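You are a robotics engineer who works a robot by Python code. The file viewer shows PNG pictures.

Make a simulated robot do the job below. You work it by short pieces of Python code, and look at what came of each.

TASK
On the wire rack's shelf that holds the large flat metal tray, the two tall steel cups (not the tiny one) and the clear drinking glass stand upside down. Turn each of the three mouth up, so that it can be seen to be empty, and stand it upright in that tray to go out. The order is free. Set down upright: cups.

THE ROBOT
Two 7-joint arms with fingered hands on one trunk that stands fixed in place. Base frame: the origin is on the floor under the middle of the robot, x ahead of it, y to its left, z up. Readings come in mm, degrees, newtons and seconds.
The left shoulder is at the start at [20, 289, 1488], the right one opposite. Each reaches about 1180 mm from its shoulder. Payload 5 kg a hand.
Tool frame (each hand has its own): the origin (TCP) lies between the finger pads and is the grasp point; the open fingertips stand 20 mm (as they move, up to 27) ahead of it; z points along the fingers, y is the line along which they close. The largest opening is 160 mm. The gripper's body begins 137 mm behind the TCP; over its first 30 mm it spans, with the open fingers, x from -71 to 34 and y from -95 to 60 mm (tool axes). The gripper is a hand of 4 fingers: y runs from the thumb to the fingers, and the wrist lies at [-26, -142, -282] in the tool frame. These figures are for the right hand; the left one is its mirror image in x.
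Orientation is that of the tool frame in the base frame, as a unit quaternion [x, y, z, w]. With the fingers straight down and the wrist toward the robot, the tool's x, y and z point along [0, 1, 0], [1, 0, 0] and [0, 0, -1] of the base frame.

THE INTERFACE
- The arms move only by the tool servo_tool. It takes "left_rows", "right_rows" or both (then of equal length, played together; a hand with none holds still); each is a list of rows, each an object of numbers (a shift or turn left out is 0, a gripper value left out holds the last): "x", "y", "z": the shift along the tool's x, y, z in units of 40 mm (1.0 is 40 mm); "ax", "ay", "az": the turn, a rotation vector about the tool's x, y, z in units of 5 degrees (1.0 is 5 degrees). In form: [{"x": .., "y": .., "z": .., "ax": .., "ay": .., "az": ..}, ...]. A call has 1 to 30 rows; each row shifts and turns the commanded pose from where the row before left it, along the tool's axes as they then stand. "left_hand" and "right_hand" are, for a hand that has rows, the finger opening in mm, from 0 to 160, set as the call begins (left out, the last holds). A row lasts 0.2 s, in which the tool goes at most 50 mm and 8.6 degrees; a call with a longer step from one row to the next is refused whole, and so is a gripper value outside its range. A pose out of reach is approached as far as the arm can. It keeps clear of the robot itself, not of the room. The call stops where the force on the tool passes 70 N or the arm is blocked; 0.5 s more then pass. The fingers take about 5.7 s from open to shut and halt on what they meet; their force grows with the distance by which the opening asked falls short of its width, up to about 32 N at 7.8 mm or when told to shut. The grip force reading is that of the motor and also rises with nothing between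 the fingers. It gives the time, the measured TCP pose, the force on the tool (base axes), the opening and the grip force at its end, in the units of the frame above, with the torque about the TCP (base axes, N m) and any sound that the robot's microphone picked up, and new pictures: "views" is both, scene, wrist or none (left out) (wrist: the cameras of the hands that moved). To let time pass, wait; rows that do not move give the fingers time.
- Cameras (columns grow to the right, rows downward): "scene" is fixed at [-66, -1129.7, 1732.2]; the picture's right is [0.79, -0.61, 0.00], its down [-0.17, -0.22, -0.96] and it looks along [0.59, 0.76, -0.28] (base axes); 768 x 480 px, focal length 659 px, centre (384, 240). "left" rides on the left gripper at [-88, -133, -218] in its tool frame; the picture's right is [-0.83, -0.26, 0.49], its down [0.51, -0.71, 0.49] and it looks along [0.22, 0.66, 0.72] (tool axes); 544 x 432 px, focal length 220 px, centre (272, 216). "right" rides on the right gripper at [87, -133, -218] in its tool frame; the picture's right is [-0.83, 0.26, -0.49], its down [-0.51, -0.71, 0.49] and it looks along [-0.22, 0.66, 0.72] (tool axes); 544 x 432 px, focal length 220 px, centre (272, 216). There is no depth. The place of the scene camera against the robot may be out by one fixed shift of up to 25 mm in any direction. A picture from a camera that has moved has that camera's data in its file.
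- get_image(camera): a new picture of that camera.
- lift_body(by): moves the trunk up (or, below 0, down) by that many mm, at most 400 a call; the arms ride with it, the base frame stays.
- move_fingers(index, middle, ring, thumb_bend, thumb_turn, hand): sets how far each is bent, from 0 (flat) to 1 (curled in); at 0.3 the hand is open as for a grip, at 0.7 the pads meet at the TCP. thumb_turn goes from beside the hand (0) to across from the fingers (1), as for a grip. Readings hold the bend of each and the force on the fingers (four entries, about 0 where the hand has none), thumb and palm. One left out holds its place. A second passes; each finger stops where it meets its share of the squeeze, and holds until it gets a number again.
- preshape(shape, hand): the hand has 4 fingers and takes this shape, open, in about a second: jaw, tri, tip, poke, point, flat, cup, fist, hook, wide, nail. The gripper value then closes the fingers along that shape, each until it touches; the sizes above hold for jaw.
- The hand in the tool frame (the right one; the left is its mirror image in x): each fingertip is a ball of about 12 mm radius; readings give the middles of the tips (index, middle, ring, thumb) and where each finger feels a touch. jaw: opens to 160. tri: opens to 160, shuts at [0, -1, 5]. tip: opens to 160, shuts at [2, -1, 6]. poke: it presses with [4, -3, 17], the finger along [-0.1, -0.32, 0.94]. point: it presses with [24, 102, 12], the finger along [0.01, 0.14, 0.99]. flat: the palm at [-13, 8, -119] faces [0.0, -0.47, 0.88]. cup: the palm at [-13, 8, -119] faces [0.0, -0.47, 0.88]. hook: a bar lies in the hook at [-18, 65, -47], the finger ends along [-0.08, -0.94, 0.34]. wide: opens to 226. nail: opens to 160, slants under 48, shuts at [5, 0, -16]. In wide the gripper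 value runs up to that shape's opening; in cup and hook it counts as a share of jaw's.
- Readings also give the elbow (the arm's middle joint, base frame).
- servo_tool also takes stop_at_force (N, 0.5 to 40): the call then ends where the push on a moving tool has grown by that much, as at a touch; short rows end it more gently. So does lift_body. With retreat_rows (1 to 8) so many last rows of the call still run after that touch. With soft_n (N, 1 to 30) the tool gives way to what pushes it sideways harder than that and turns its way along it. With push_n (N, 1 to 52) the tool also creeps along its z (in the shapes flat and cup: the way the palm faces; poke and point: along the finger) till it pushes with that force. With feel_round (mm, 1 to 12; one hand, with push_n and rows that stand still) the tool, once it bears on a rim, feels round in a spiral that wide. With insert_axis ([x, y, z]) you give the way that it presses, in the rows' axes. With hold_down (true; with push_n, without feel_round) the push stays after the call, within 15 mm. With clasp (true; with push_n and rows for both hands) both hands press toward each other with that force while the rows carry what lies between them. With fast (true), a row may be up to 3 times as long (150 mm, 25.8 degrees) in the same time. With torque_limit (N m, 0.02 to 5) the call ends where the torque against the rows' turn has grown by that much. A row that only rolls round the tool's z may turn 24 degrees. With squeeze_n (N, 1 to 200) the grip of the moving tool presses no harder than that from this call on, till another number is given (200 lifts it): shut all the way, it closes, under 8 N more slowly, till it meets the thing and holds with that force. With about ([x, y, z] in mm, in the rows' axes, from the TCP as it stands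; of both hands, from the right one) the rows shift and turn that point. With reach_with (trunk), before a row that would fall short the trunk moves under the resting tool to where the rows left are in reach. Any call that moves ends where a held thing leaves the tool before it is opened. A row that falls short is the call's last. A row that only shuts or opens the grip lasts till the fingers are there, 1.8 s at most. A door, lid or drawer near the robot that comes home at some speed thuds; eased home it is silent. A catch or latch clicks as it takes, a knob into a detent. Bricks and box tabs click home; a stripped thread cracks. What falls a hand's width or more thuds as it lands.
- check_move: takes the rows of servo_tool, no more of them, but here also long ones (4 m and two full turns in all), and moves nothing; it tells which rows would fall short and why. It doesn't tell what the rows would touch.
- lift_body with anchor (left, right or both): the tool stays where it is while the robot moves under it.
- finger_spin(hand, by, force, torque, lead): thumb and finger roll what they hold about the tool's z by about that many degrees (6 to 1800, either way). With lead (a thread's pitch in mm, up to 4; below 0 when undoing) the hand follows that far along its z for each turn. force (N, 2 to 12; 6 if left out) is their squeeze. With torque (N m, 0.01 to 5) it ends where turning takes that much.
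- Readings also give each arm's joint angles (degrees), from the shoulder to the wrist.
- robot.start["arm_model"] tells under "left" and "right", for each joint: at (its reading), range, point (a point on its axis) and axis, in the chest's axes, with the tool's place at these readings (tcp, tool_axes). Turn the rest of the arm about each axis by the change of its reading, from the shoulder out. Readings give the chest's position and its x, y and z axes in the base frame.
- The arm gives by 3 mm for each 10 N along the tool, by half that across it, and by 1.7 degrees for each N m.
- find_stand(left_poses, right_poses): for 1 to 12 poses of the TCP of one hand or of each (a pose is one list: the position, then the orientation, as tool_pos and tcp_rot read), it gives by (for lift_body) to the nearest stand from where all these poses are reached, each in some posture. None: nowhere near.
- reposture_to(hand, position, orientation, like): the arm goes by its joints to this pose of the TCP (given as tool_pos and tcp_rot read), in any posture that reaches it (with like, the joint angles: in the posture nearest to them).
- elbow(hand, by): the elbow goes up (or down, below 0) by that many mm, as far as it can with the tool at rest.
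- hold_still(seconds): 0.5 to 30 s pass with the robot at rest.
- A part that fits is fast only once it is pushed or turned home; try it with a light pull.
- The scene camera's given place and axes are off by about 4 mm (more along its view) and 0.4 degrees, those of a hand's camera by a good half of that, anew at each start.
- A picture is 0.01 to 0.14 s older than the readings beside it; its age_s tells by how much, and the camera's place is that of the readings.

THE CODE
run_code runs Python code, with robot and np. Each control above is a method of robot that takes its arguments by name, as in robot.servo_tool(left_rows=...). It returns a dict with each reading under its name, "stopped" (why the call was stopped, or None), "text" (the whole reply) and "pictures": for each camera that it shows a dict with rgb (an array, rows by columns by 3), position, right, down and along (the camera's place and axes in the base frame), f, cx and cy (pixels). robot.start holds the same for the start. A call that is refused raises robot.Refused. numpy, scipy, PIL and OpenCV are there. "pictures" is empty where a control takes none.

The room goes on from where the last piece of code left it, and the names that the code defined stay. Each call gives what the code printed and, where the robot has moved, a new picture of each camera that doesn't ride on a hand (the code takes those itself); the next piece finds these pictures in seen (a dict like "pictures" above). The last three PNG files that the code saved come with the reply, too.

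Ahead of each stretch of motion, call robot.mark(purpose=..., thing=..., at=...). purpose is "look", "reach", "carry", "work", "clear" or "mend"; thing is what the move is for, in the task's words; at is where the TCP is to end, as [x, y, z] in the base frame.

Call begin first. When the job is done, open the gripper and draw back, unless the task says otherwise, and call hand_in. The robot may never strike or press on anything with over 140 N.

Request:
begin()

```text
The code runs in /workdir/runs/start0.
time: 0.0
left_tool_pos: [410.9, 67.7, 1571.0]
left_tcp_rot: [0.707, 0.707, 0.0, 0.001]
left_wrist_force: [-0.7, -0.1, 0.1]
left_torque: [0.04, 0.03, -0.01]
left_width: 159.6
left_finger_force: 0.0
left_shape: jaw
left_bend: [0.3, 0.3, 0.3, 0.3, 0.97]
left_finger forces: [0.0, 0.0, 0.1, 0.0, 0.0, 0.0]
left_fingertips: [[-11.1, 91.4, 5.1], [19.0, 91.7, 6.3], [47.5, 92.7, -0.1], [0.5, -92.6, 3.6]]
left_joint angles: [155.2, 33.2, 80.8, 122.0, 113.3, 83.5, -94.4]
left_elbow: [190.0, 507.2, 1844.3]
right_tool_pos: [521.8, -298.6, 1487.8]
right_tcp_rot: [0.707, 0.707, 0.001, 0.0]
right_wrist_force: [0.1, -0.4, 0.2]
right_torque: [-0.03, 0.02, 0.0]
right_width: 159.4
right_finger_force: 0.0
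right_shape: jaw
right_bend: [0.3, 0.3, 0.3, 0.3, 0.97]
right_finger forces: [0.0, 0.0, 0.1, 0.1, 0.0, 0.0]
right_fingertips: [[10.9, 91.0, 4.8], [-19.0, 92.5, 5.9], [-48.3, 92.8, 0.7], [-0.3, -93.1, 3.2]]
right_joint angles: [170.3, 52.8, 40.1, 125.9, -76.5, -65.7, 59.1]
right_elbow: [94.8, -632.2, 1770.4]
trunk travel left (down, up): [-490.0, 200.0]
chest position: [5.6, -2.4, 1487.6]
chest axes: [[1.0, 0.0, -0.0046], [0.0, 1.0, 0.0014], [0.0046, -0.0014, 1.0]]
at 0 s; pictures: scene
```

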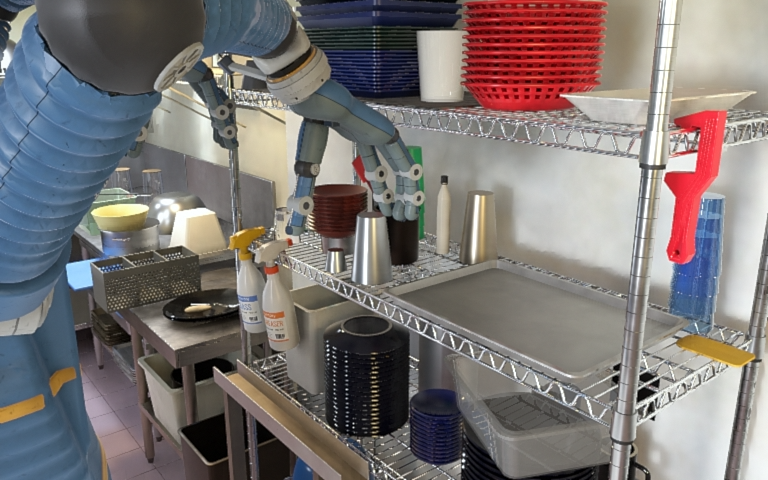

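```python
from PIL import Image
import json
print(robot.start.keys())
def save(p,name,s=1,crop=None):
    im=Image.fromarray(np.asarray(p['rgb']).astype(np.uint8))
    if crop: im=im.crop(crop)
    im=im.resize((int(im.width*s),int(im.height*s)),Image.LANCZOS)
    im.save(name)
P={}
for c in ['scene','left','right']:
    r=robot.get_image(camera=c)
    P[c]=r['pictures'][c]
    print({k:v for k,v in P[c].items() if k!='rgb'})
save(P['scene'],'s.png',2);save(P['left'],'l.png',2);save(P['right'],'r.png',2)
print(robot.start['arm_model'])
```

```text
dict_keys(['stopped', 'text', 'time', 'left_tool_pos', 'left_tcp_rot', 'left_wrist_force', 'left_torque', 'left_width', 'left_finger_force', 'left_shape', 'left_bend', 'left_finger forces', 'left_fingertips', 'left_joint angles', 'left_elbow', 'right_tool_pos', 'right_tcp_rot', 'right_wrist_force', 'right_torque', 'right_width', 'right_finger_force', 'right_shape', 'right_bend', 'right_finger forces', 'right_fingertips', 'right_joint angles', 'right_elbow', 'trunk travel left (down, up)', 'chest position', 'chest axes', 'pictures', 'arm_model'])
{'position': array([  -66. , -1129.7,  1732.2]), 'right': array([ 0.7886, -0.6149,  0.    ]), 'down': array([-0.1726, -0.2213, -0.9598]), 'along': array([ 0.5902,  0.7569, -0.2807]), 'f': 659.4, 'cx': 384.0, 'cy': 240.0, 'age_s': 0.104}
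{'position': array([ 279. ,  -18.5, 1788.1]), 'right': array([-0.2576, -0.8343, -0.4874]), 'down': array([-0.7106,  0.5053, -0.4895]), 'along': array([ 0.6547,  0.2203, -0.7231]), 'f': 220.4, 'cx': 272.0, 'cy': 216.0, 'age_s': 0.104}
{'position': array([ 389.4, -212.8, 1705.9]), 'right': array([ 0.2583, -0.8359,  0.4843]), 'down': array([-0.7104, -0.5041, -0.4912]), 'along': array([ 0.6547, -0.2171, -0.724 ]), 'f': 220.4, 'cx': 272.0, 'cy': 216.0, 'age_s': 0.131}
{'left': {'at': [155.24, 33.18, 80.79, 122.0, 113.3, 83.51, -94.37], 'range': [[-66.0, 170.0], [-23.0, 147.0], [-147.0, 147.0], [2.0, 144.0], [-164.0, 164.0], [-115.0, 115.0], [-172.0, 172.0]], 'point': [[13.1, 210.4, 0.7], [13.1, 291.2, 0.6], [59.7, 364.8, 102.6], [181.1, 507.8, 355.6], [215.2, 377.9, 380.3], [251.6, 99.8, 368.6], [285.0, 99.8, 325.0]], 'axis': [[0.0, -1.0, 0.0014], [-0.91, 0.0006, 0.4146], [-0.347, -0.5484, -0.7608], [0.862, 0.1332, -0.4892], [-0.1296, 0.9907, 0.0415], [0.7911, 0.0781, 0.6067], [-0.6086, 0.0012, 0.7935]], 'slides': [False, False, False, False, False, False, False], 'tcp': [396.4, 72.9, 88.0], 'tool_axes': [[-0.0008, 1.0, -0.0021], [1.0, 0.0008, 0.0085], [0.0085, -0.0021, -1.0]]}, 'right': {'at': [170.29, 52.82, 40.09, 125.87, -76.54, -65.73, 59.1], 'range': [[-66.0, 170.0], [-23.0, 147.0], [-147.0, 147.0], [2.0, 144.0], [-164.0, 164.0], [-115.0, 115.0], [-172.0, 172.0]], 'point': [[13.1, -206.1, 1.3], [13.1, -287.0, 1.4], [26.4, -393.7, 81.5], [86.5, -629.4, 281.6], [188.5, -540.5, 300.6], [363.0, -321.0, 288.8], [396.5, -321.0, 245.1]], 'axis': [[0.0, -1.0, 0.0014], [0.9864, -0.0002, -0.1642], [0.0992, -0.7959, 0.5972], [-0.5352, 0.4633, 0.7064], [0.6217, 0.7821, -0.0419], [0.6808, -0.5131, 0.5228], [0.6087, -0.0008, -0.7934]], 'slides': [False, False, False, False, False, False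, False], 'tcp': [507.8, -294.8, 8.0], 'tool_axes': [[0.0001, 1.0, -0.0009], [1.0, -0.0001, 0.0086], [0.0086, -0.0009, -1.0]]}}
at 0 s; pictures: s.png, l.png, r.png
```

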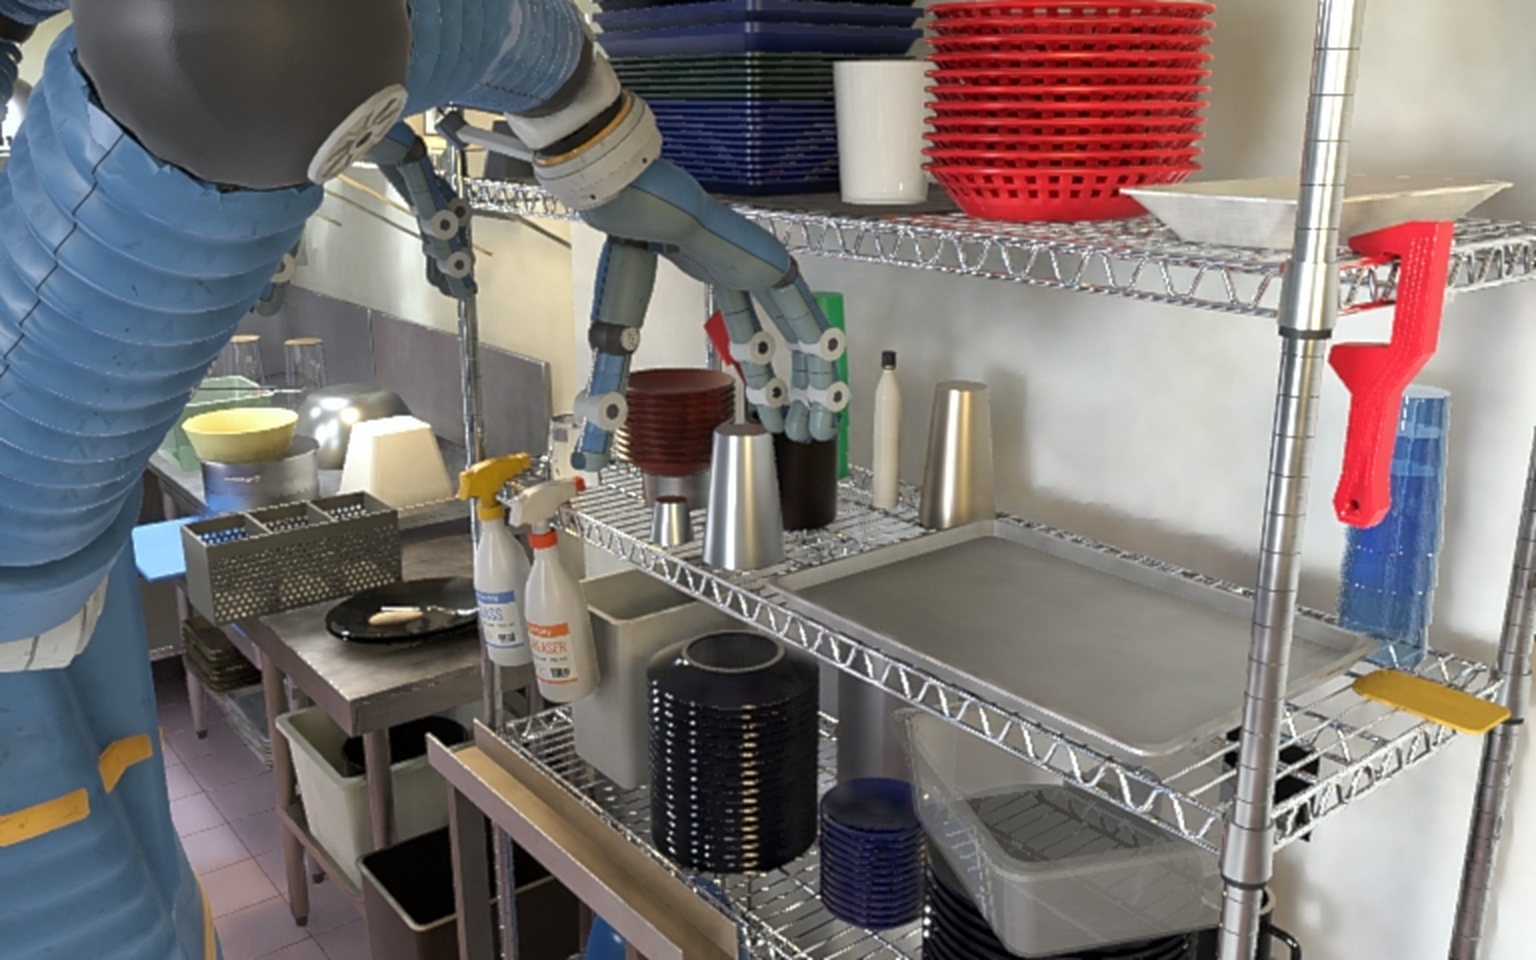

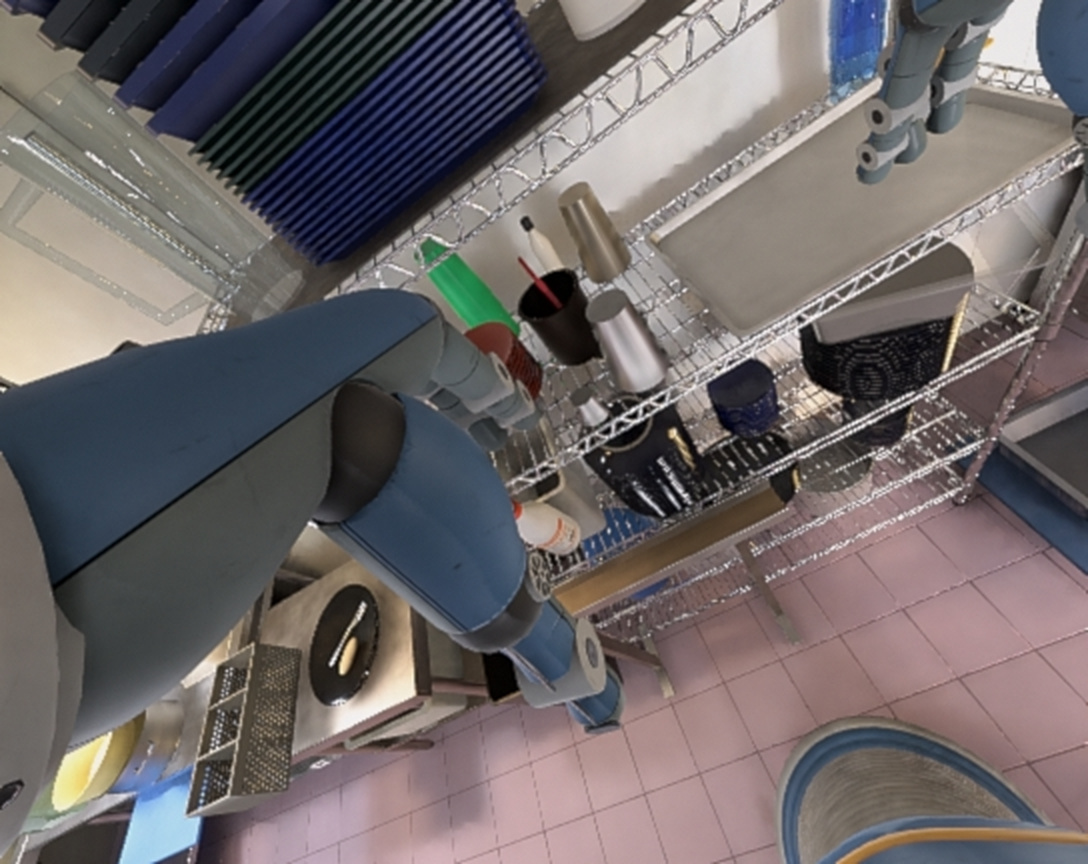

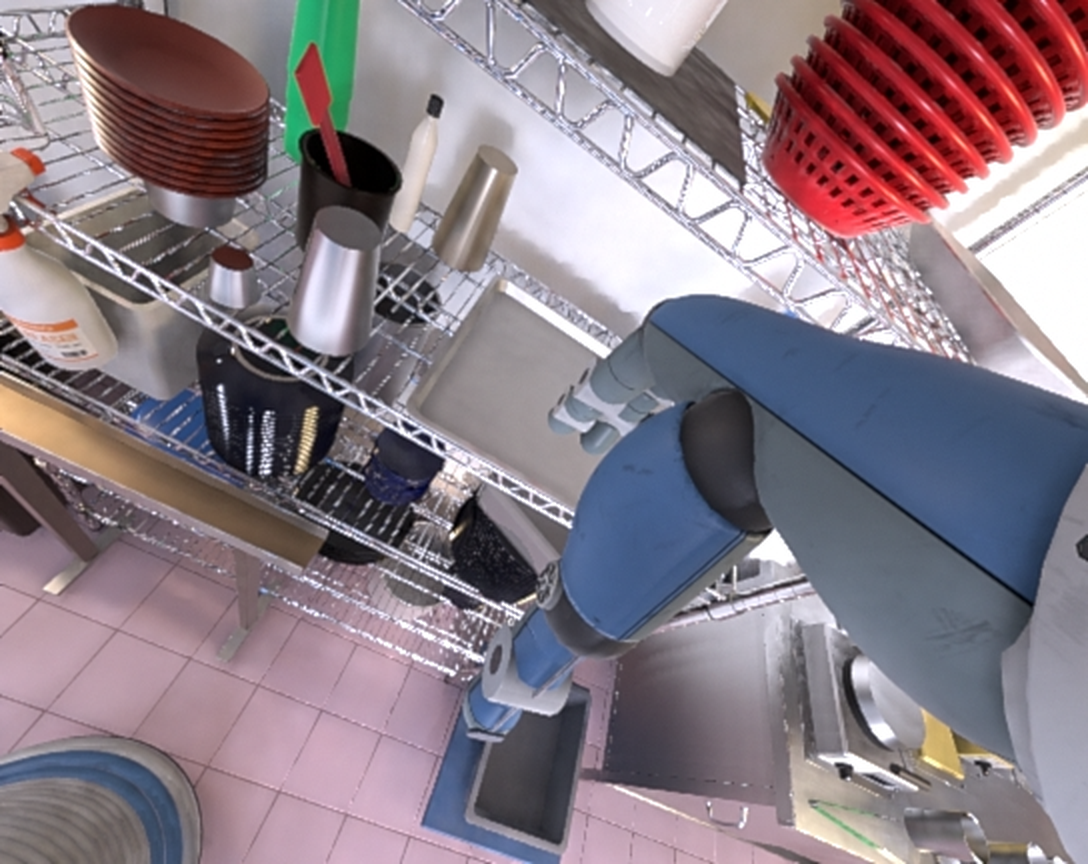

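```python
save(P['scene'],'s.png',6,(220,140,420,300))
save(P['right'],'r.png',6,(0,0,200,160))
save(P['left'],'l.png',7,(190,130,350,290))
```

```text
at 0 s; pictures: s.png, r.png, l.png
```

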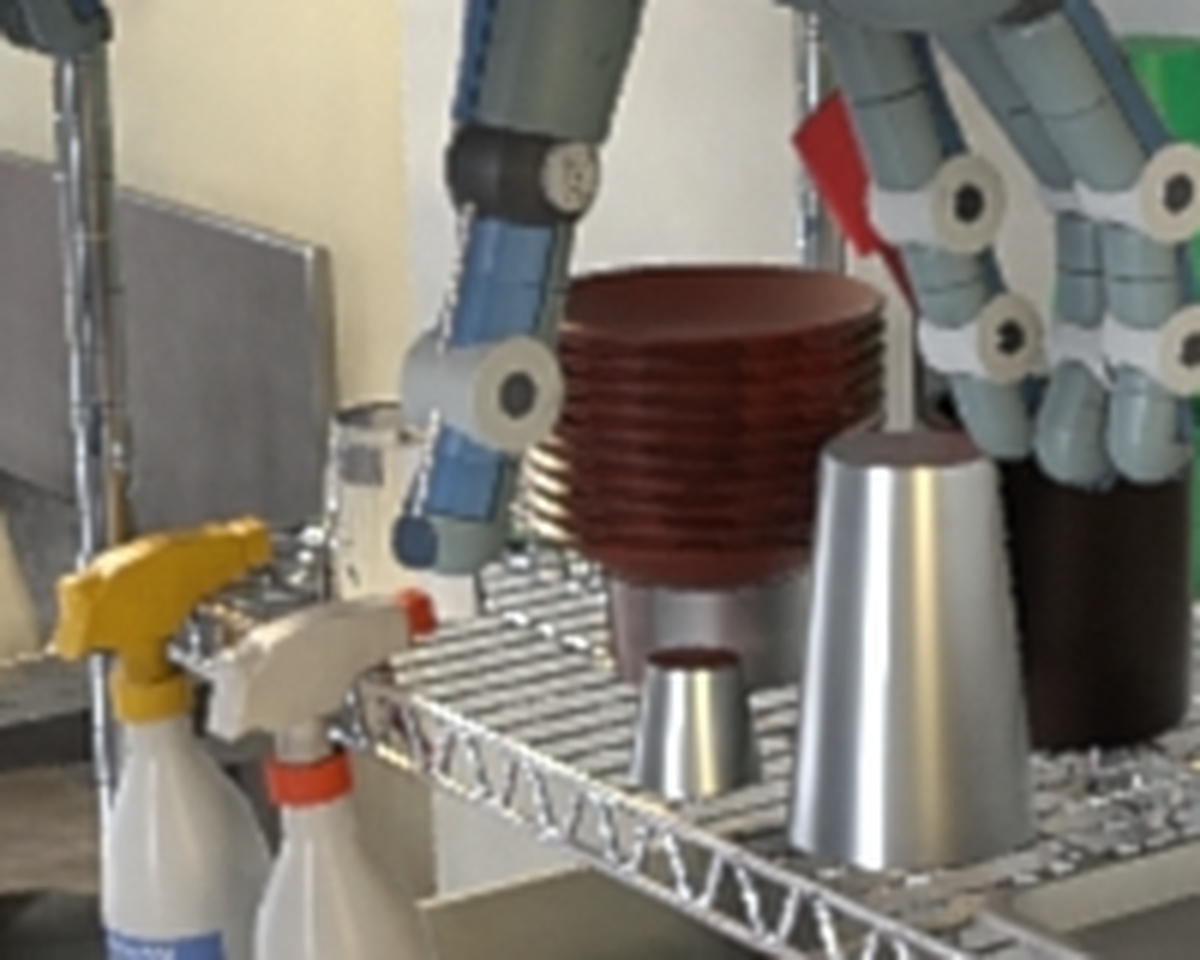

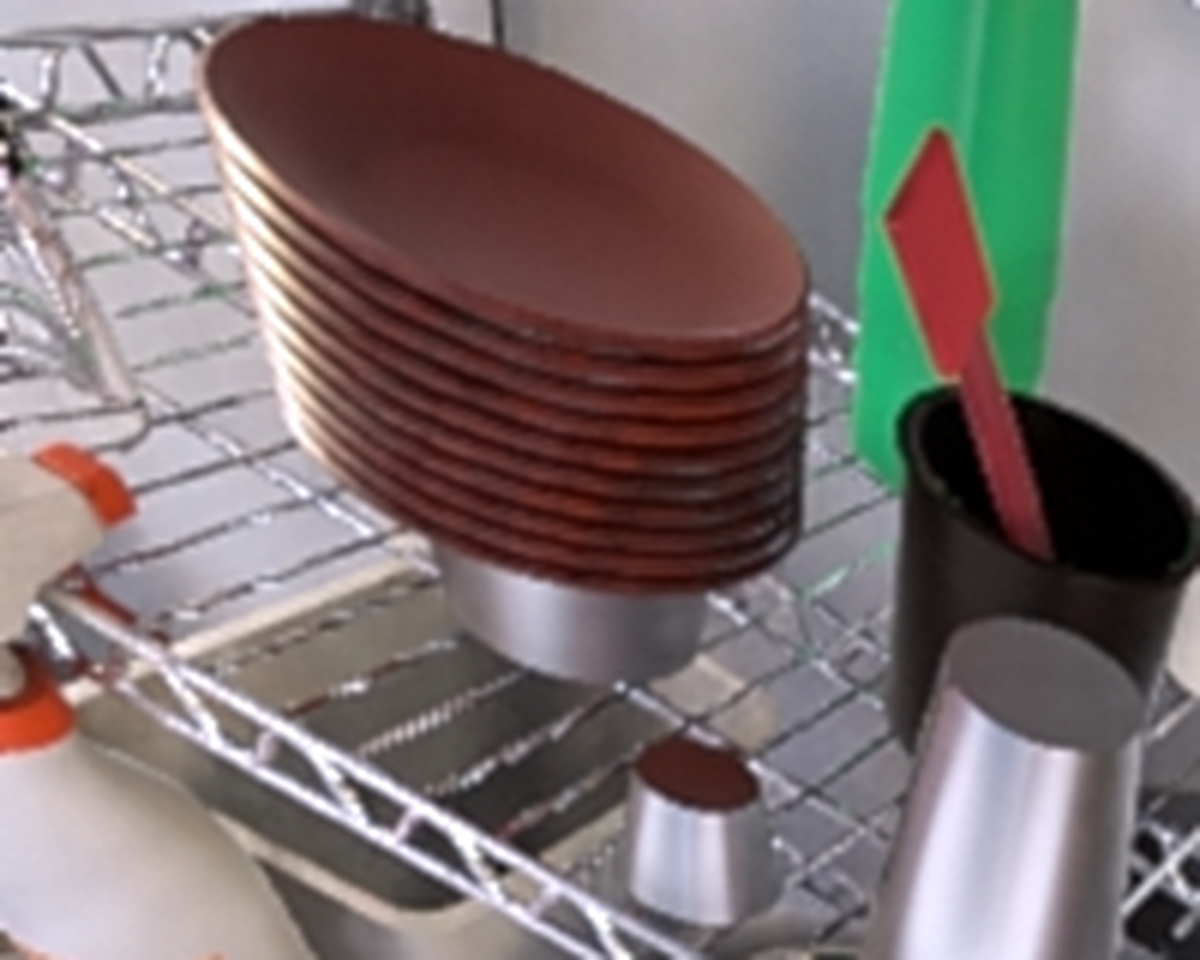

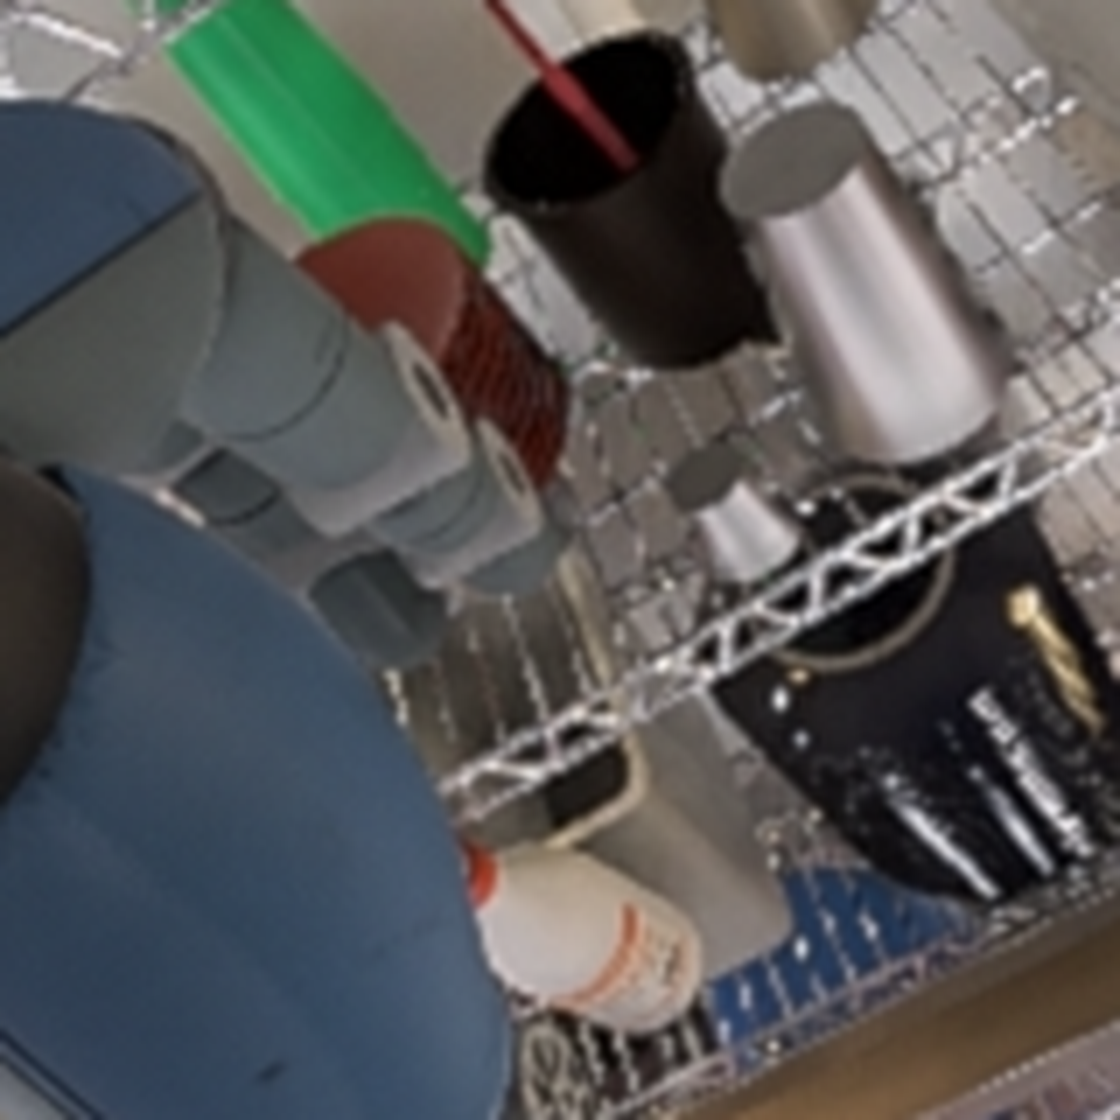

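```python
from scipy.spatial.transform import Rotation as Rot
np.set_printoptions(precision=1,suppress=True,linewidth=160)
def ray(p,u,v):
    d=np.array(p['along'])+np.array(p['right'])*(u-p['cx'])/p['f']+np.array(p['down'])*(v-p['cy'])/p['f']
    return np.array(p['position'],float),d/np.linalg.norm(d)
def proj(p,X):
    X=np.asarray(X,float)-np.array(p['position'])
    z=X@np.array(p['along'])
    return np.stack([p['cx']+p['f']*(X@np.array(p['right']))/z,p['cy']+p['f']*(X@np.array(p['down']))/z],-1)
def tri(obs):
    A=np.zeros((3,3));b=np.zeros(3)
    for p,u,v in obs:
        o,d=ray(p,u,v);M=np.eye(3)-np.outer(d,d);A+=M;b+=M@o
    X=np.linalg.solve(A,b)
    return X,[np.round(proj(p,X)-[u,v],1) for p,u,v in obs]
def onz(p,u,v,z):
    o,d=ray(p,u,v);return o+d*(z-o[2])/d[2]
def onx(p,u,v,x):
    o,d=ray(p,u,v);return o+d*(x-o[0])/d[0]
S,L,R=P['scene'],P['left'],P['right']
pts={'Atop':[(S,220+905/6,140+447/6),(L,190+793/7,130+160/7),(R,1045/6,686/6)],
'Btop':[(S,961/2,385/2),(L,575/2,194/2),(R,497/2,160/2)],
'bottle':[(S,444,176),(L,262.5,109),(R,218,48.5)],
'tiny':[(S,220+693/6,140+658/6),(L,190+703/7,130+477/7),(R,697/6,773/6)],
'trayFL':[(S,995/2,520/2),(L,648/2,238/2),(R,250,139)],
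'spat':[(S,220+838/6,140+92/6),(R,938/6,128/6)],
}
for k,o in pts.items(): print(k,*tri(o)); 
for k,o in pts.items():
    if len(o)==3: print(k,*tri(o[1:]))
save(P['scene'],'s.png',4,(380,140,768,440))
save(P['right'],'r.png',6,(130,30,330,240))
save(P['left'],'l.png',5,(240,20,544,230))
```

```text
Atop [ 756.5  -43.9 1399.3] [array([ 4.2, -4. ]), array([1.6, 2.5]), array([-3.1,  0.5])]
Btop [1023.  -100.7 1421.3] [array([ 2.3, -3.8]), array([1.2, 1.7]), array([-1.6,  0.5])]
bottle [ 992.8  -11.2 1451.5] [array([ 2.6, -4.4]), array([1.5, 2.2]), array([-1.9,  0.7])]
tiny [ 733.    55.5 1300.6] [array([ 4.8, -3.5]), array([1.1, 2.4]), array([-3.1,  0.8])]
trayFL [1004.9 -179.5 1281.4] [array([ 2.6, -3.3]), array([1.1, 1.5]), array([-1.3,  0. ])]
spat [ 762.9    9.5 1518. ] [array([ 2.5, -3.9]), array([-3.9,  5.6])]
Atop [ 768.9  -44.2 1396.8] [array([0.4, 0.6]), array([ 0.4, -0.9])]
Btop [1039.8 -101.3 1418.9] [array([0.2, 0.4]), array([ 0.3, -0.5])]
bottle [1008.4  -10.4 1451. ] [array([0.2, 0.6]), array([ 0.4, -0.7])]
tiny [ 742.    54.9 1300.1] [array([0.4, 0.5]), array([ 0.3, -0.8])]
trayFL [1023.8 -182.2 1274. ] [array([0.3, 0.5]), array([ 0.3, -0.6])]
at 0 s; pictures: s.png, r.png, l.png
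```

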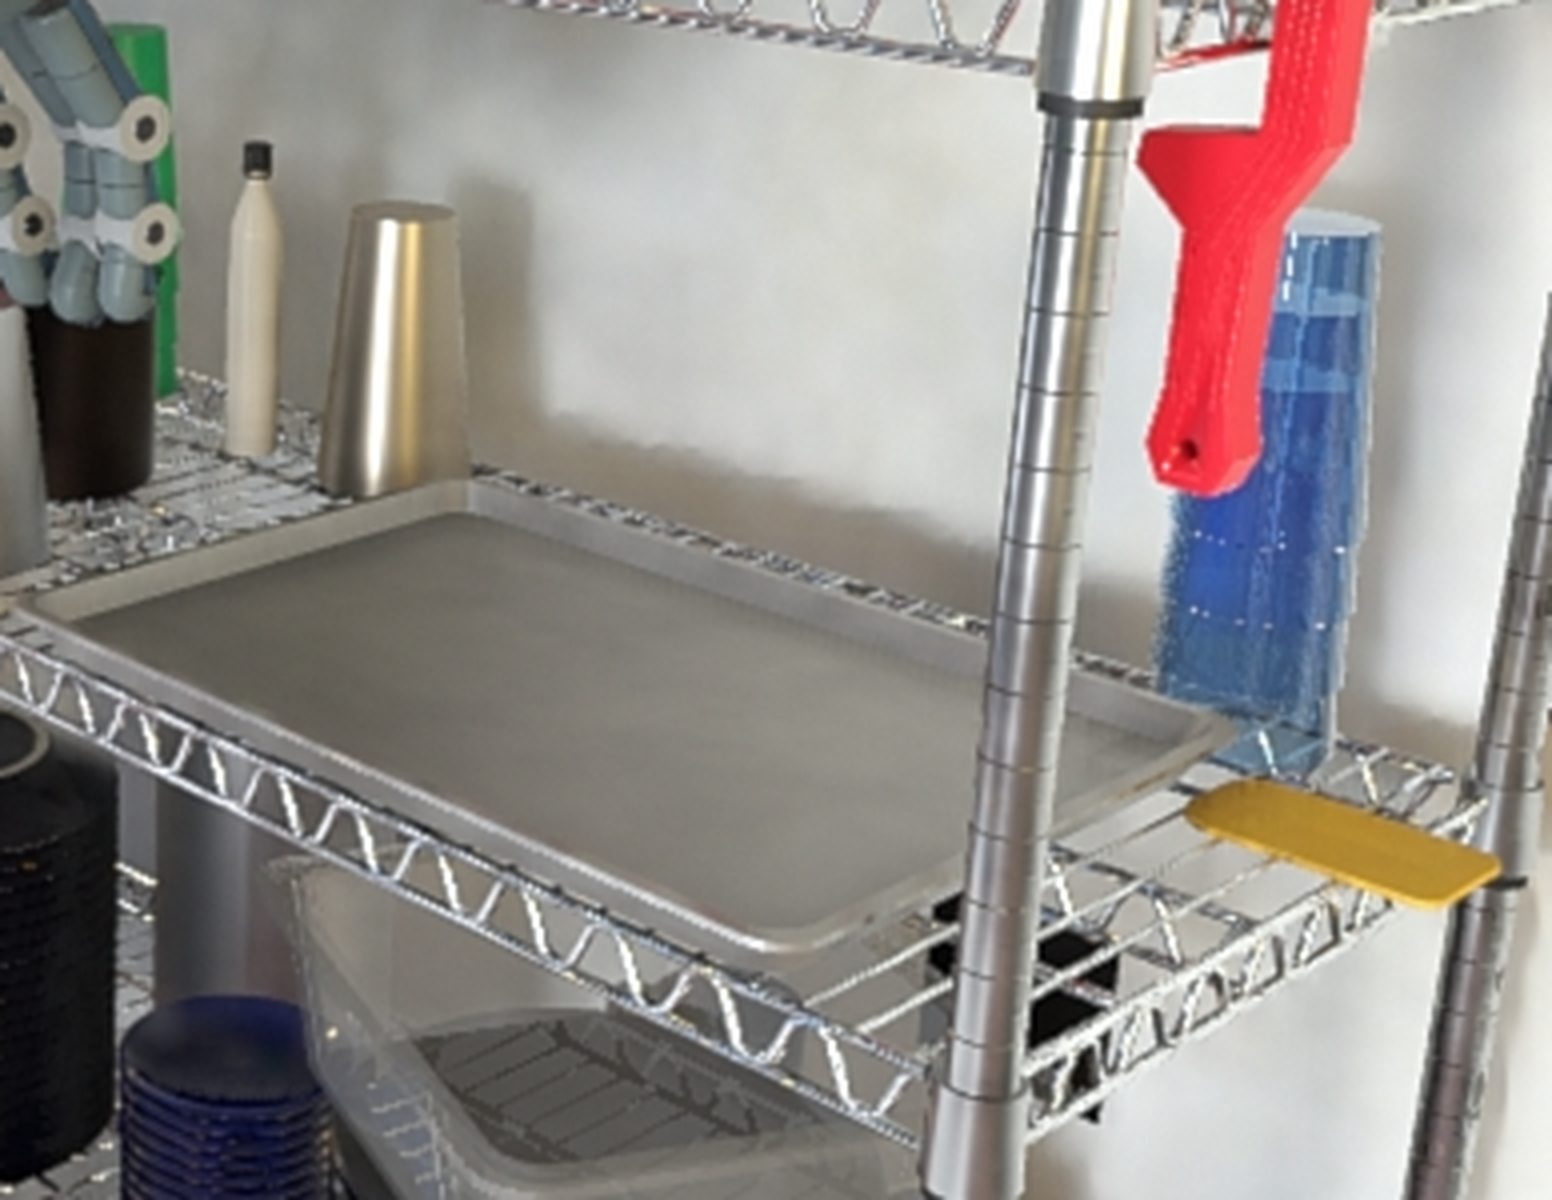

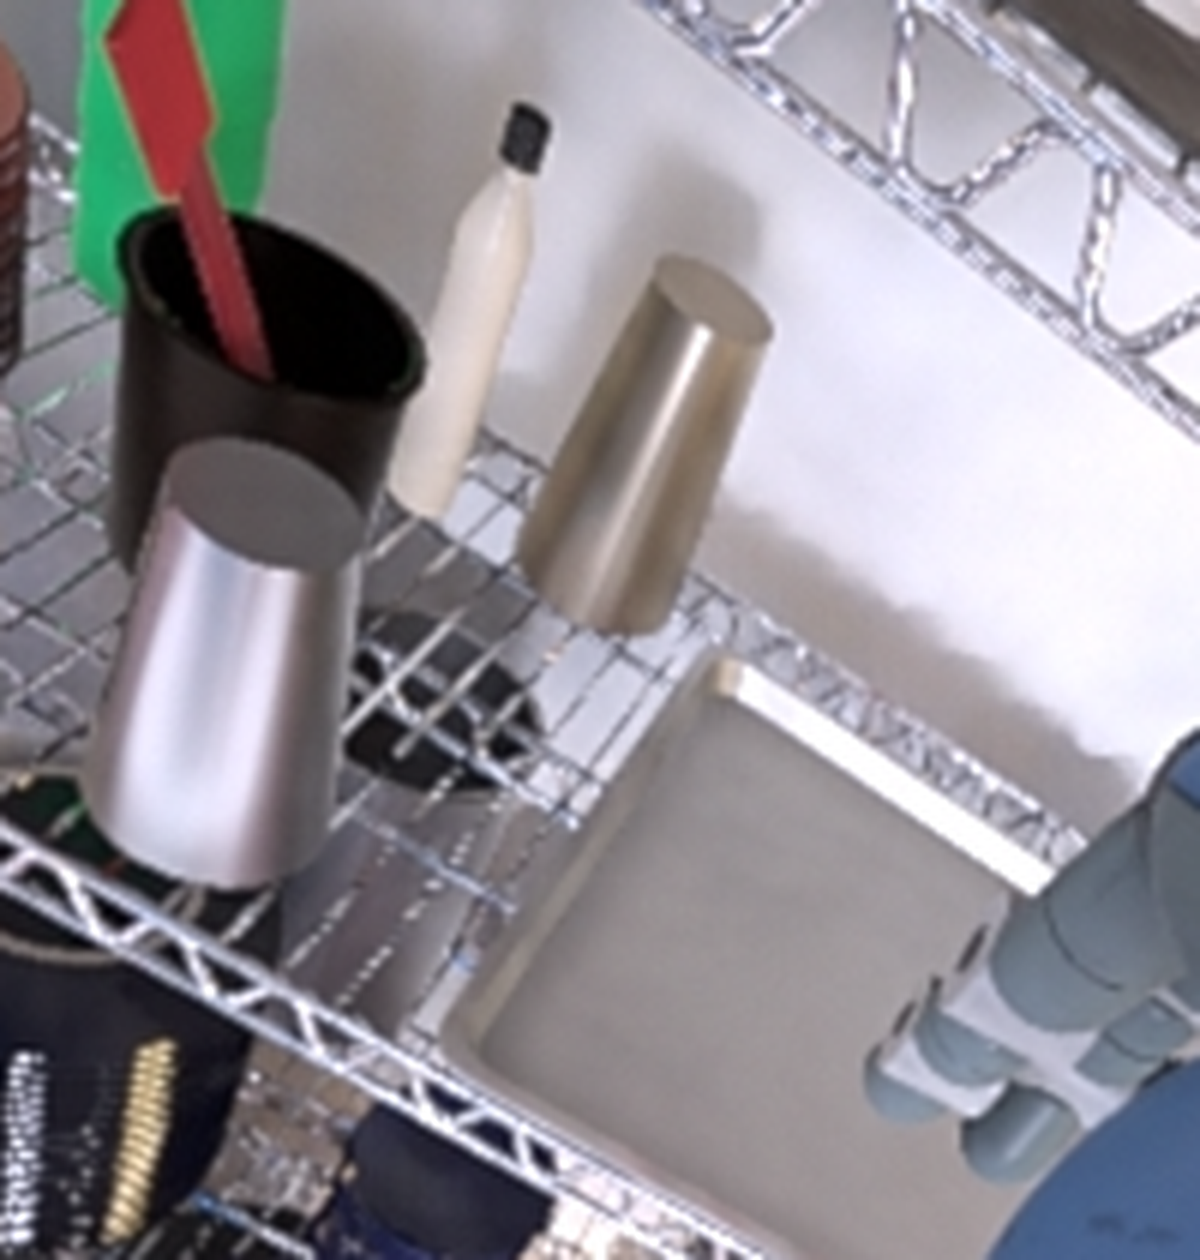

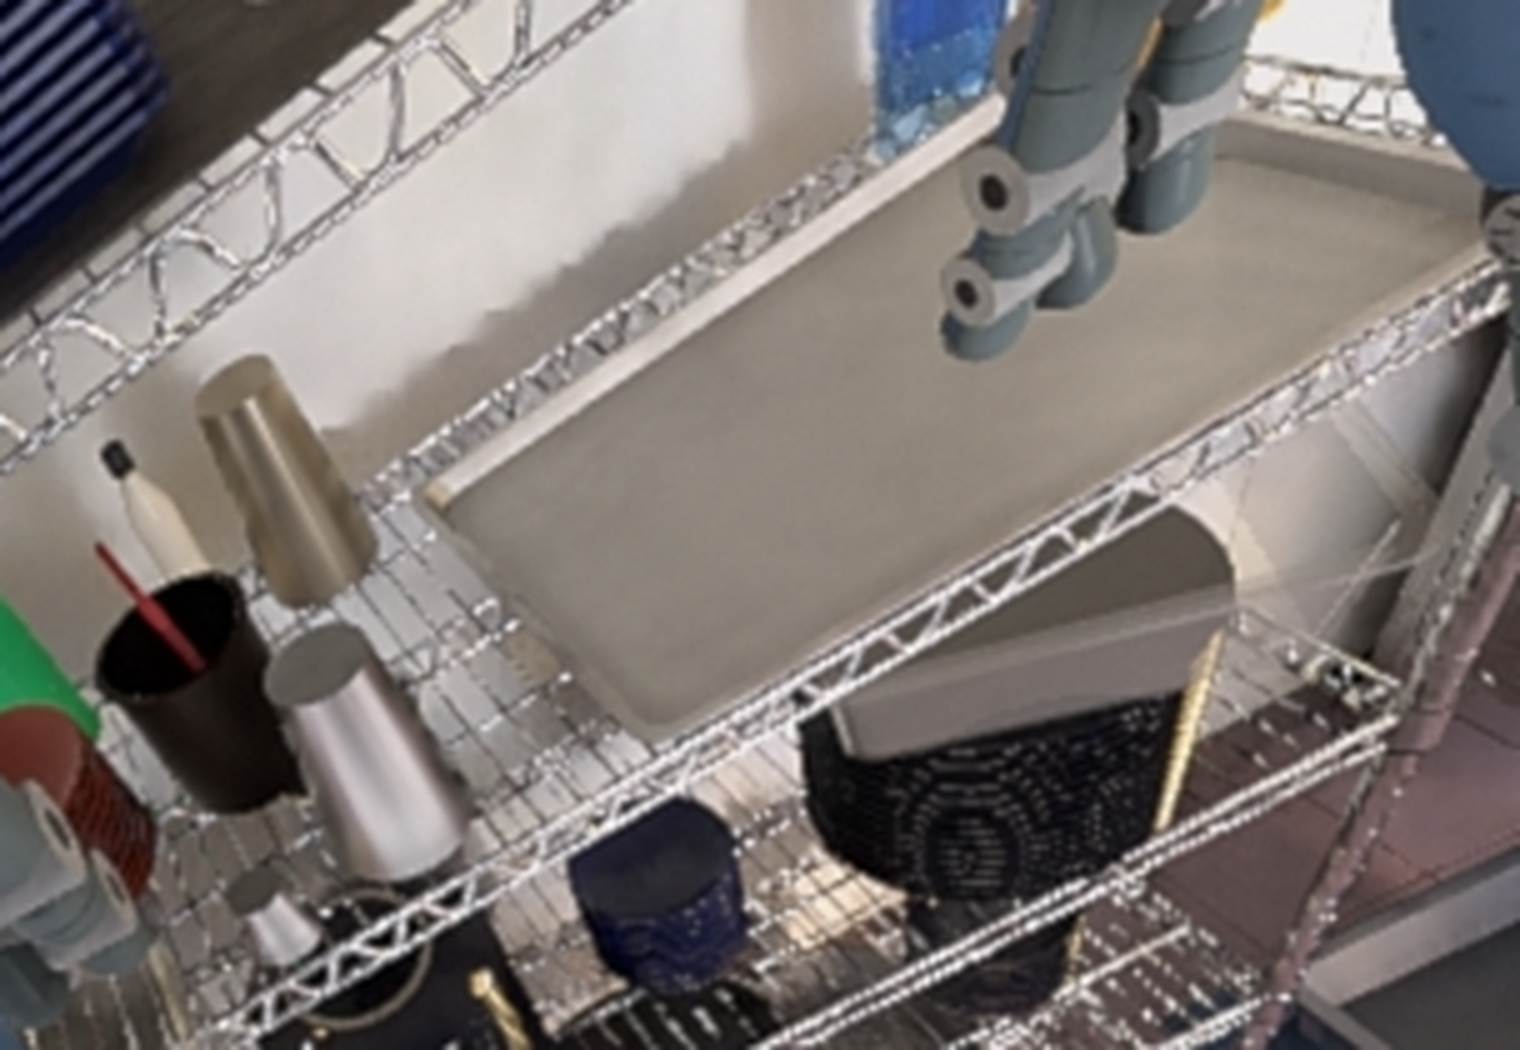

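```python
from PIL import ImageDraw
def pose(r,h):
    return np.array(r[h+'_tool_pos'],float),Rot.from_quat(r[h+'_tcp_rot']).as_matrix()
def tips(r,h):
    p,Rm=pose(r,h);return p+np.array(r[h+'_fingertips'])@Rm.T
def overlay(p,name,s,crop,balls=[],lines=[]):
    im=Image.fromarray(np.asarray(p['rgb']).astype(np.uint8))
    if crop is None: crop=(0,0,im.width,im.height)
    im=im.crop(crop);im=im.resize((int(im.width*s),int(im.height*s)),Image.LANCZOS)
    d=ImageDraw.Draw(im)
    for X,r in balls:
        uv=(proj(p,X)-crop[:2])*s; z=(np.array(X)-p['position'])@p['along']
        if z<=0: continue
        rr=r*p['f']/z*s
        d.ellipse([uv[0]-rr,uv[1]-rr,uv[0]+rr,uv[1]+rr],outline=(255,0,0))
    for ln in lines:
        ln=np.asarray(ln,float)
        z=(ln-p['position'])@p['along']
        uv=(proj(p,ln)-crop[:2])*s
        for i in range(len(ln)-1):
            if z[i]>10 and z[i+1]>10: d.line([tuple(uv[i]),tuple(uv[i+1])],fill=(0,255,0))
    im.save(name)
st=robot.start
B=[(t,12) for h in ['left','right'] for t in tips(st,h)]
overlay(S,'s.png',5,(110,90,440,250),B)
overlay(L,'l.png',4,(220,20,544,380),B)
overlay(R,'r.png',5,(200,160,400,380),B)
for b in B: print(b[0],proj(S,b[0]))
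```

```text
[ 502.3   56.6 1566. ] [239.1 136.4]
[ 502.6   86.7 1564.8] [232.4 135.4]
[ 503.6  115.2 1571.2] [226.4 130.8]
[ 318.3   68.2 1567.3] [141.7 143.2]
[ 612.8 -287.7 1483.1] [394.5 201.6]
[ 614.3 -317.6 1482. ] [406.5 205.4]
[ 614.6 -346.9 1487.2] [418.4 205.6]
[ 428.7 -298.9 1484.5] [303.6 219. ]
at 0 s; pictures: s.png, l.png, r.png
```

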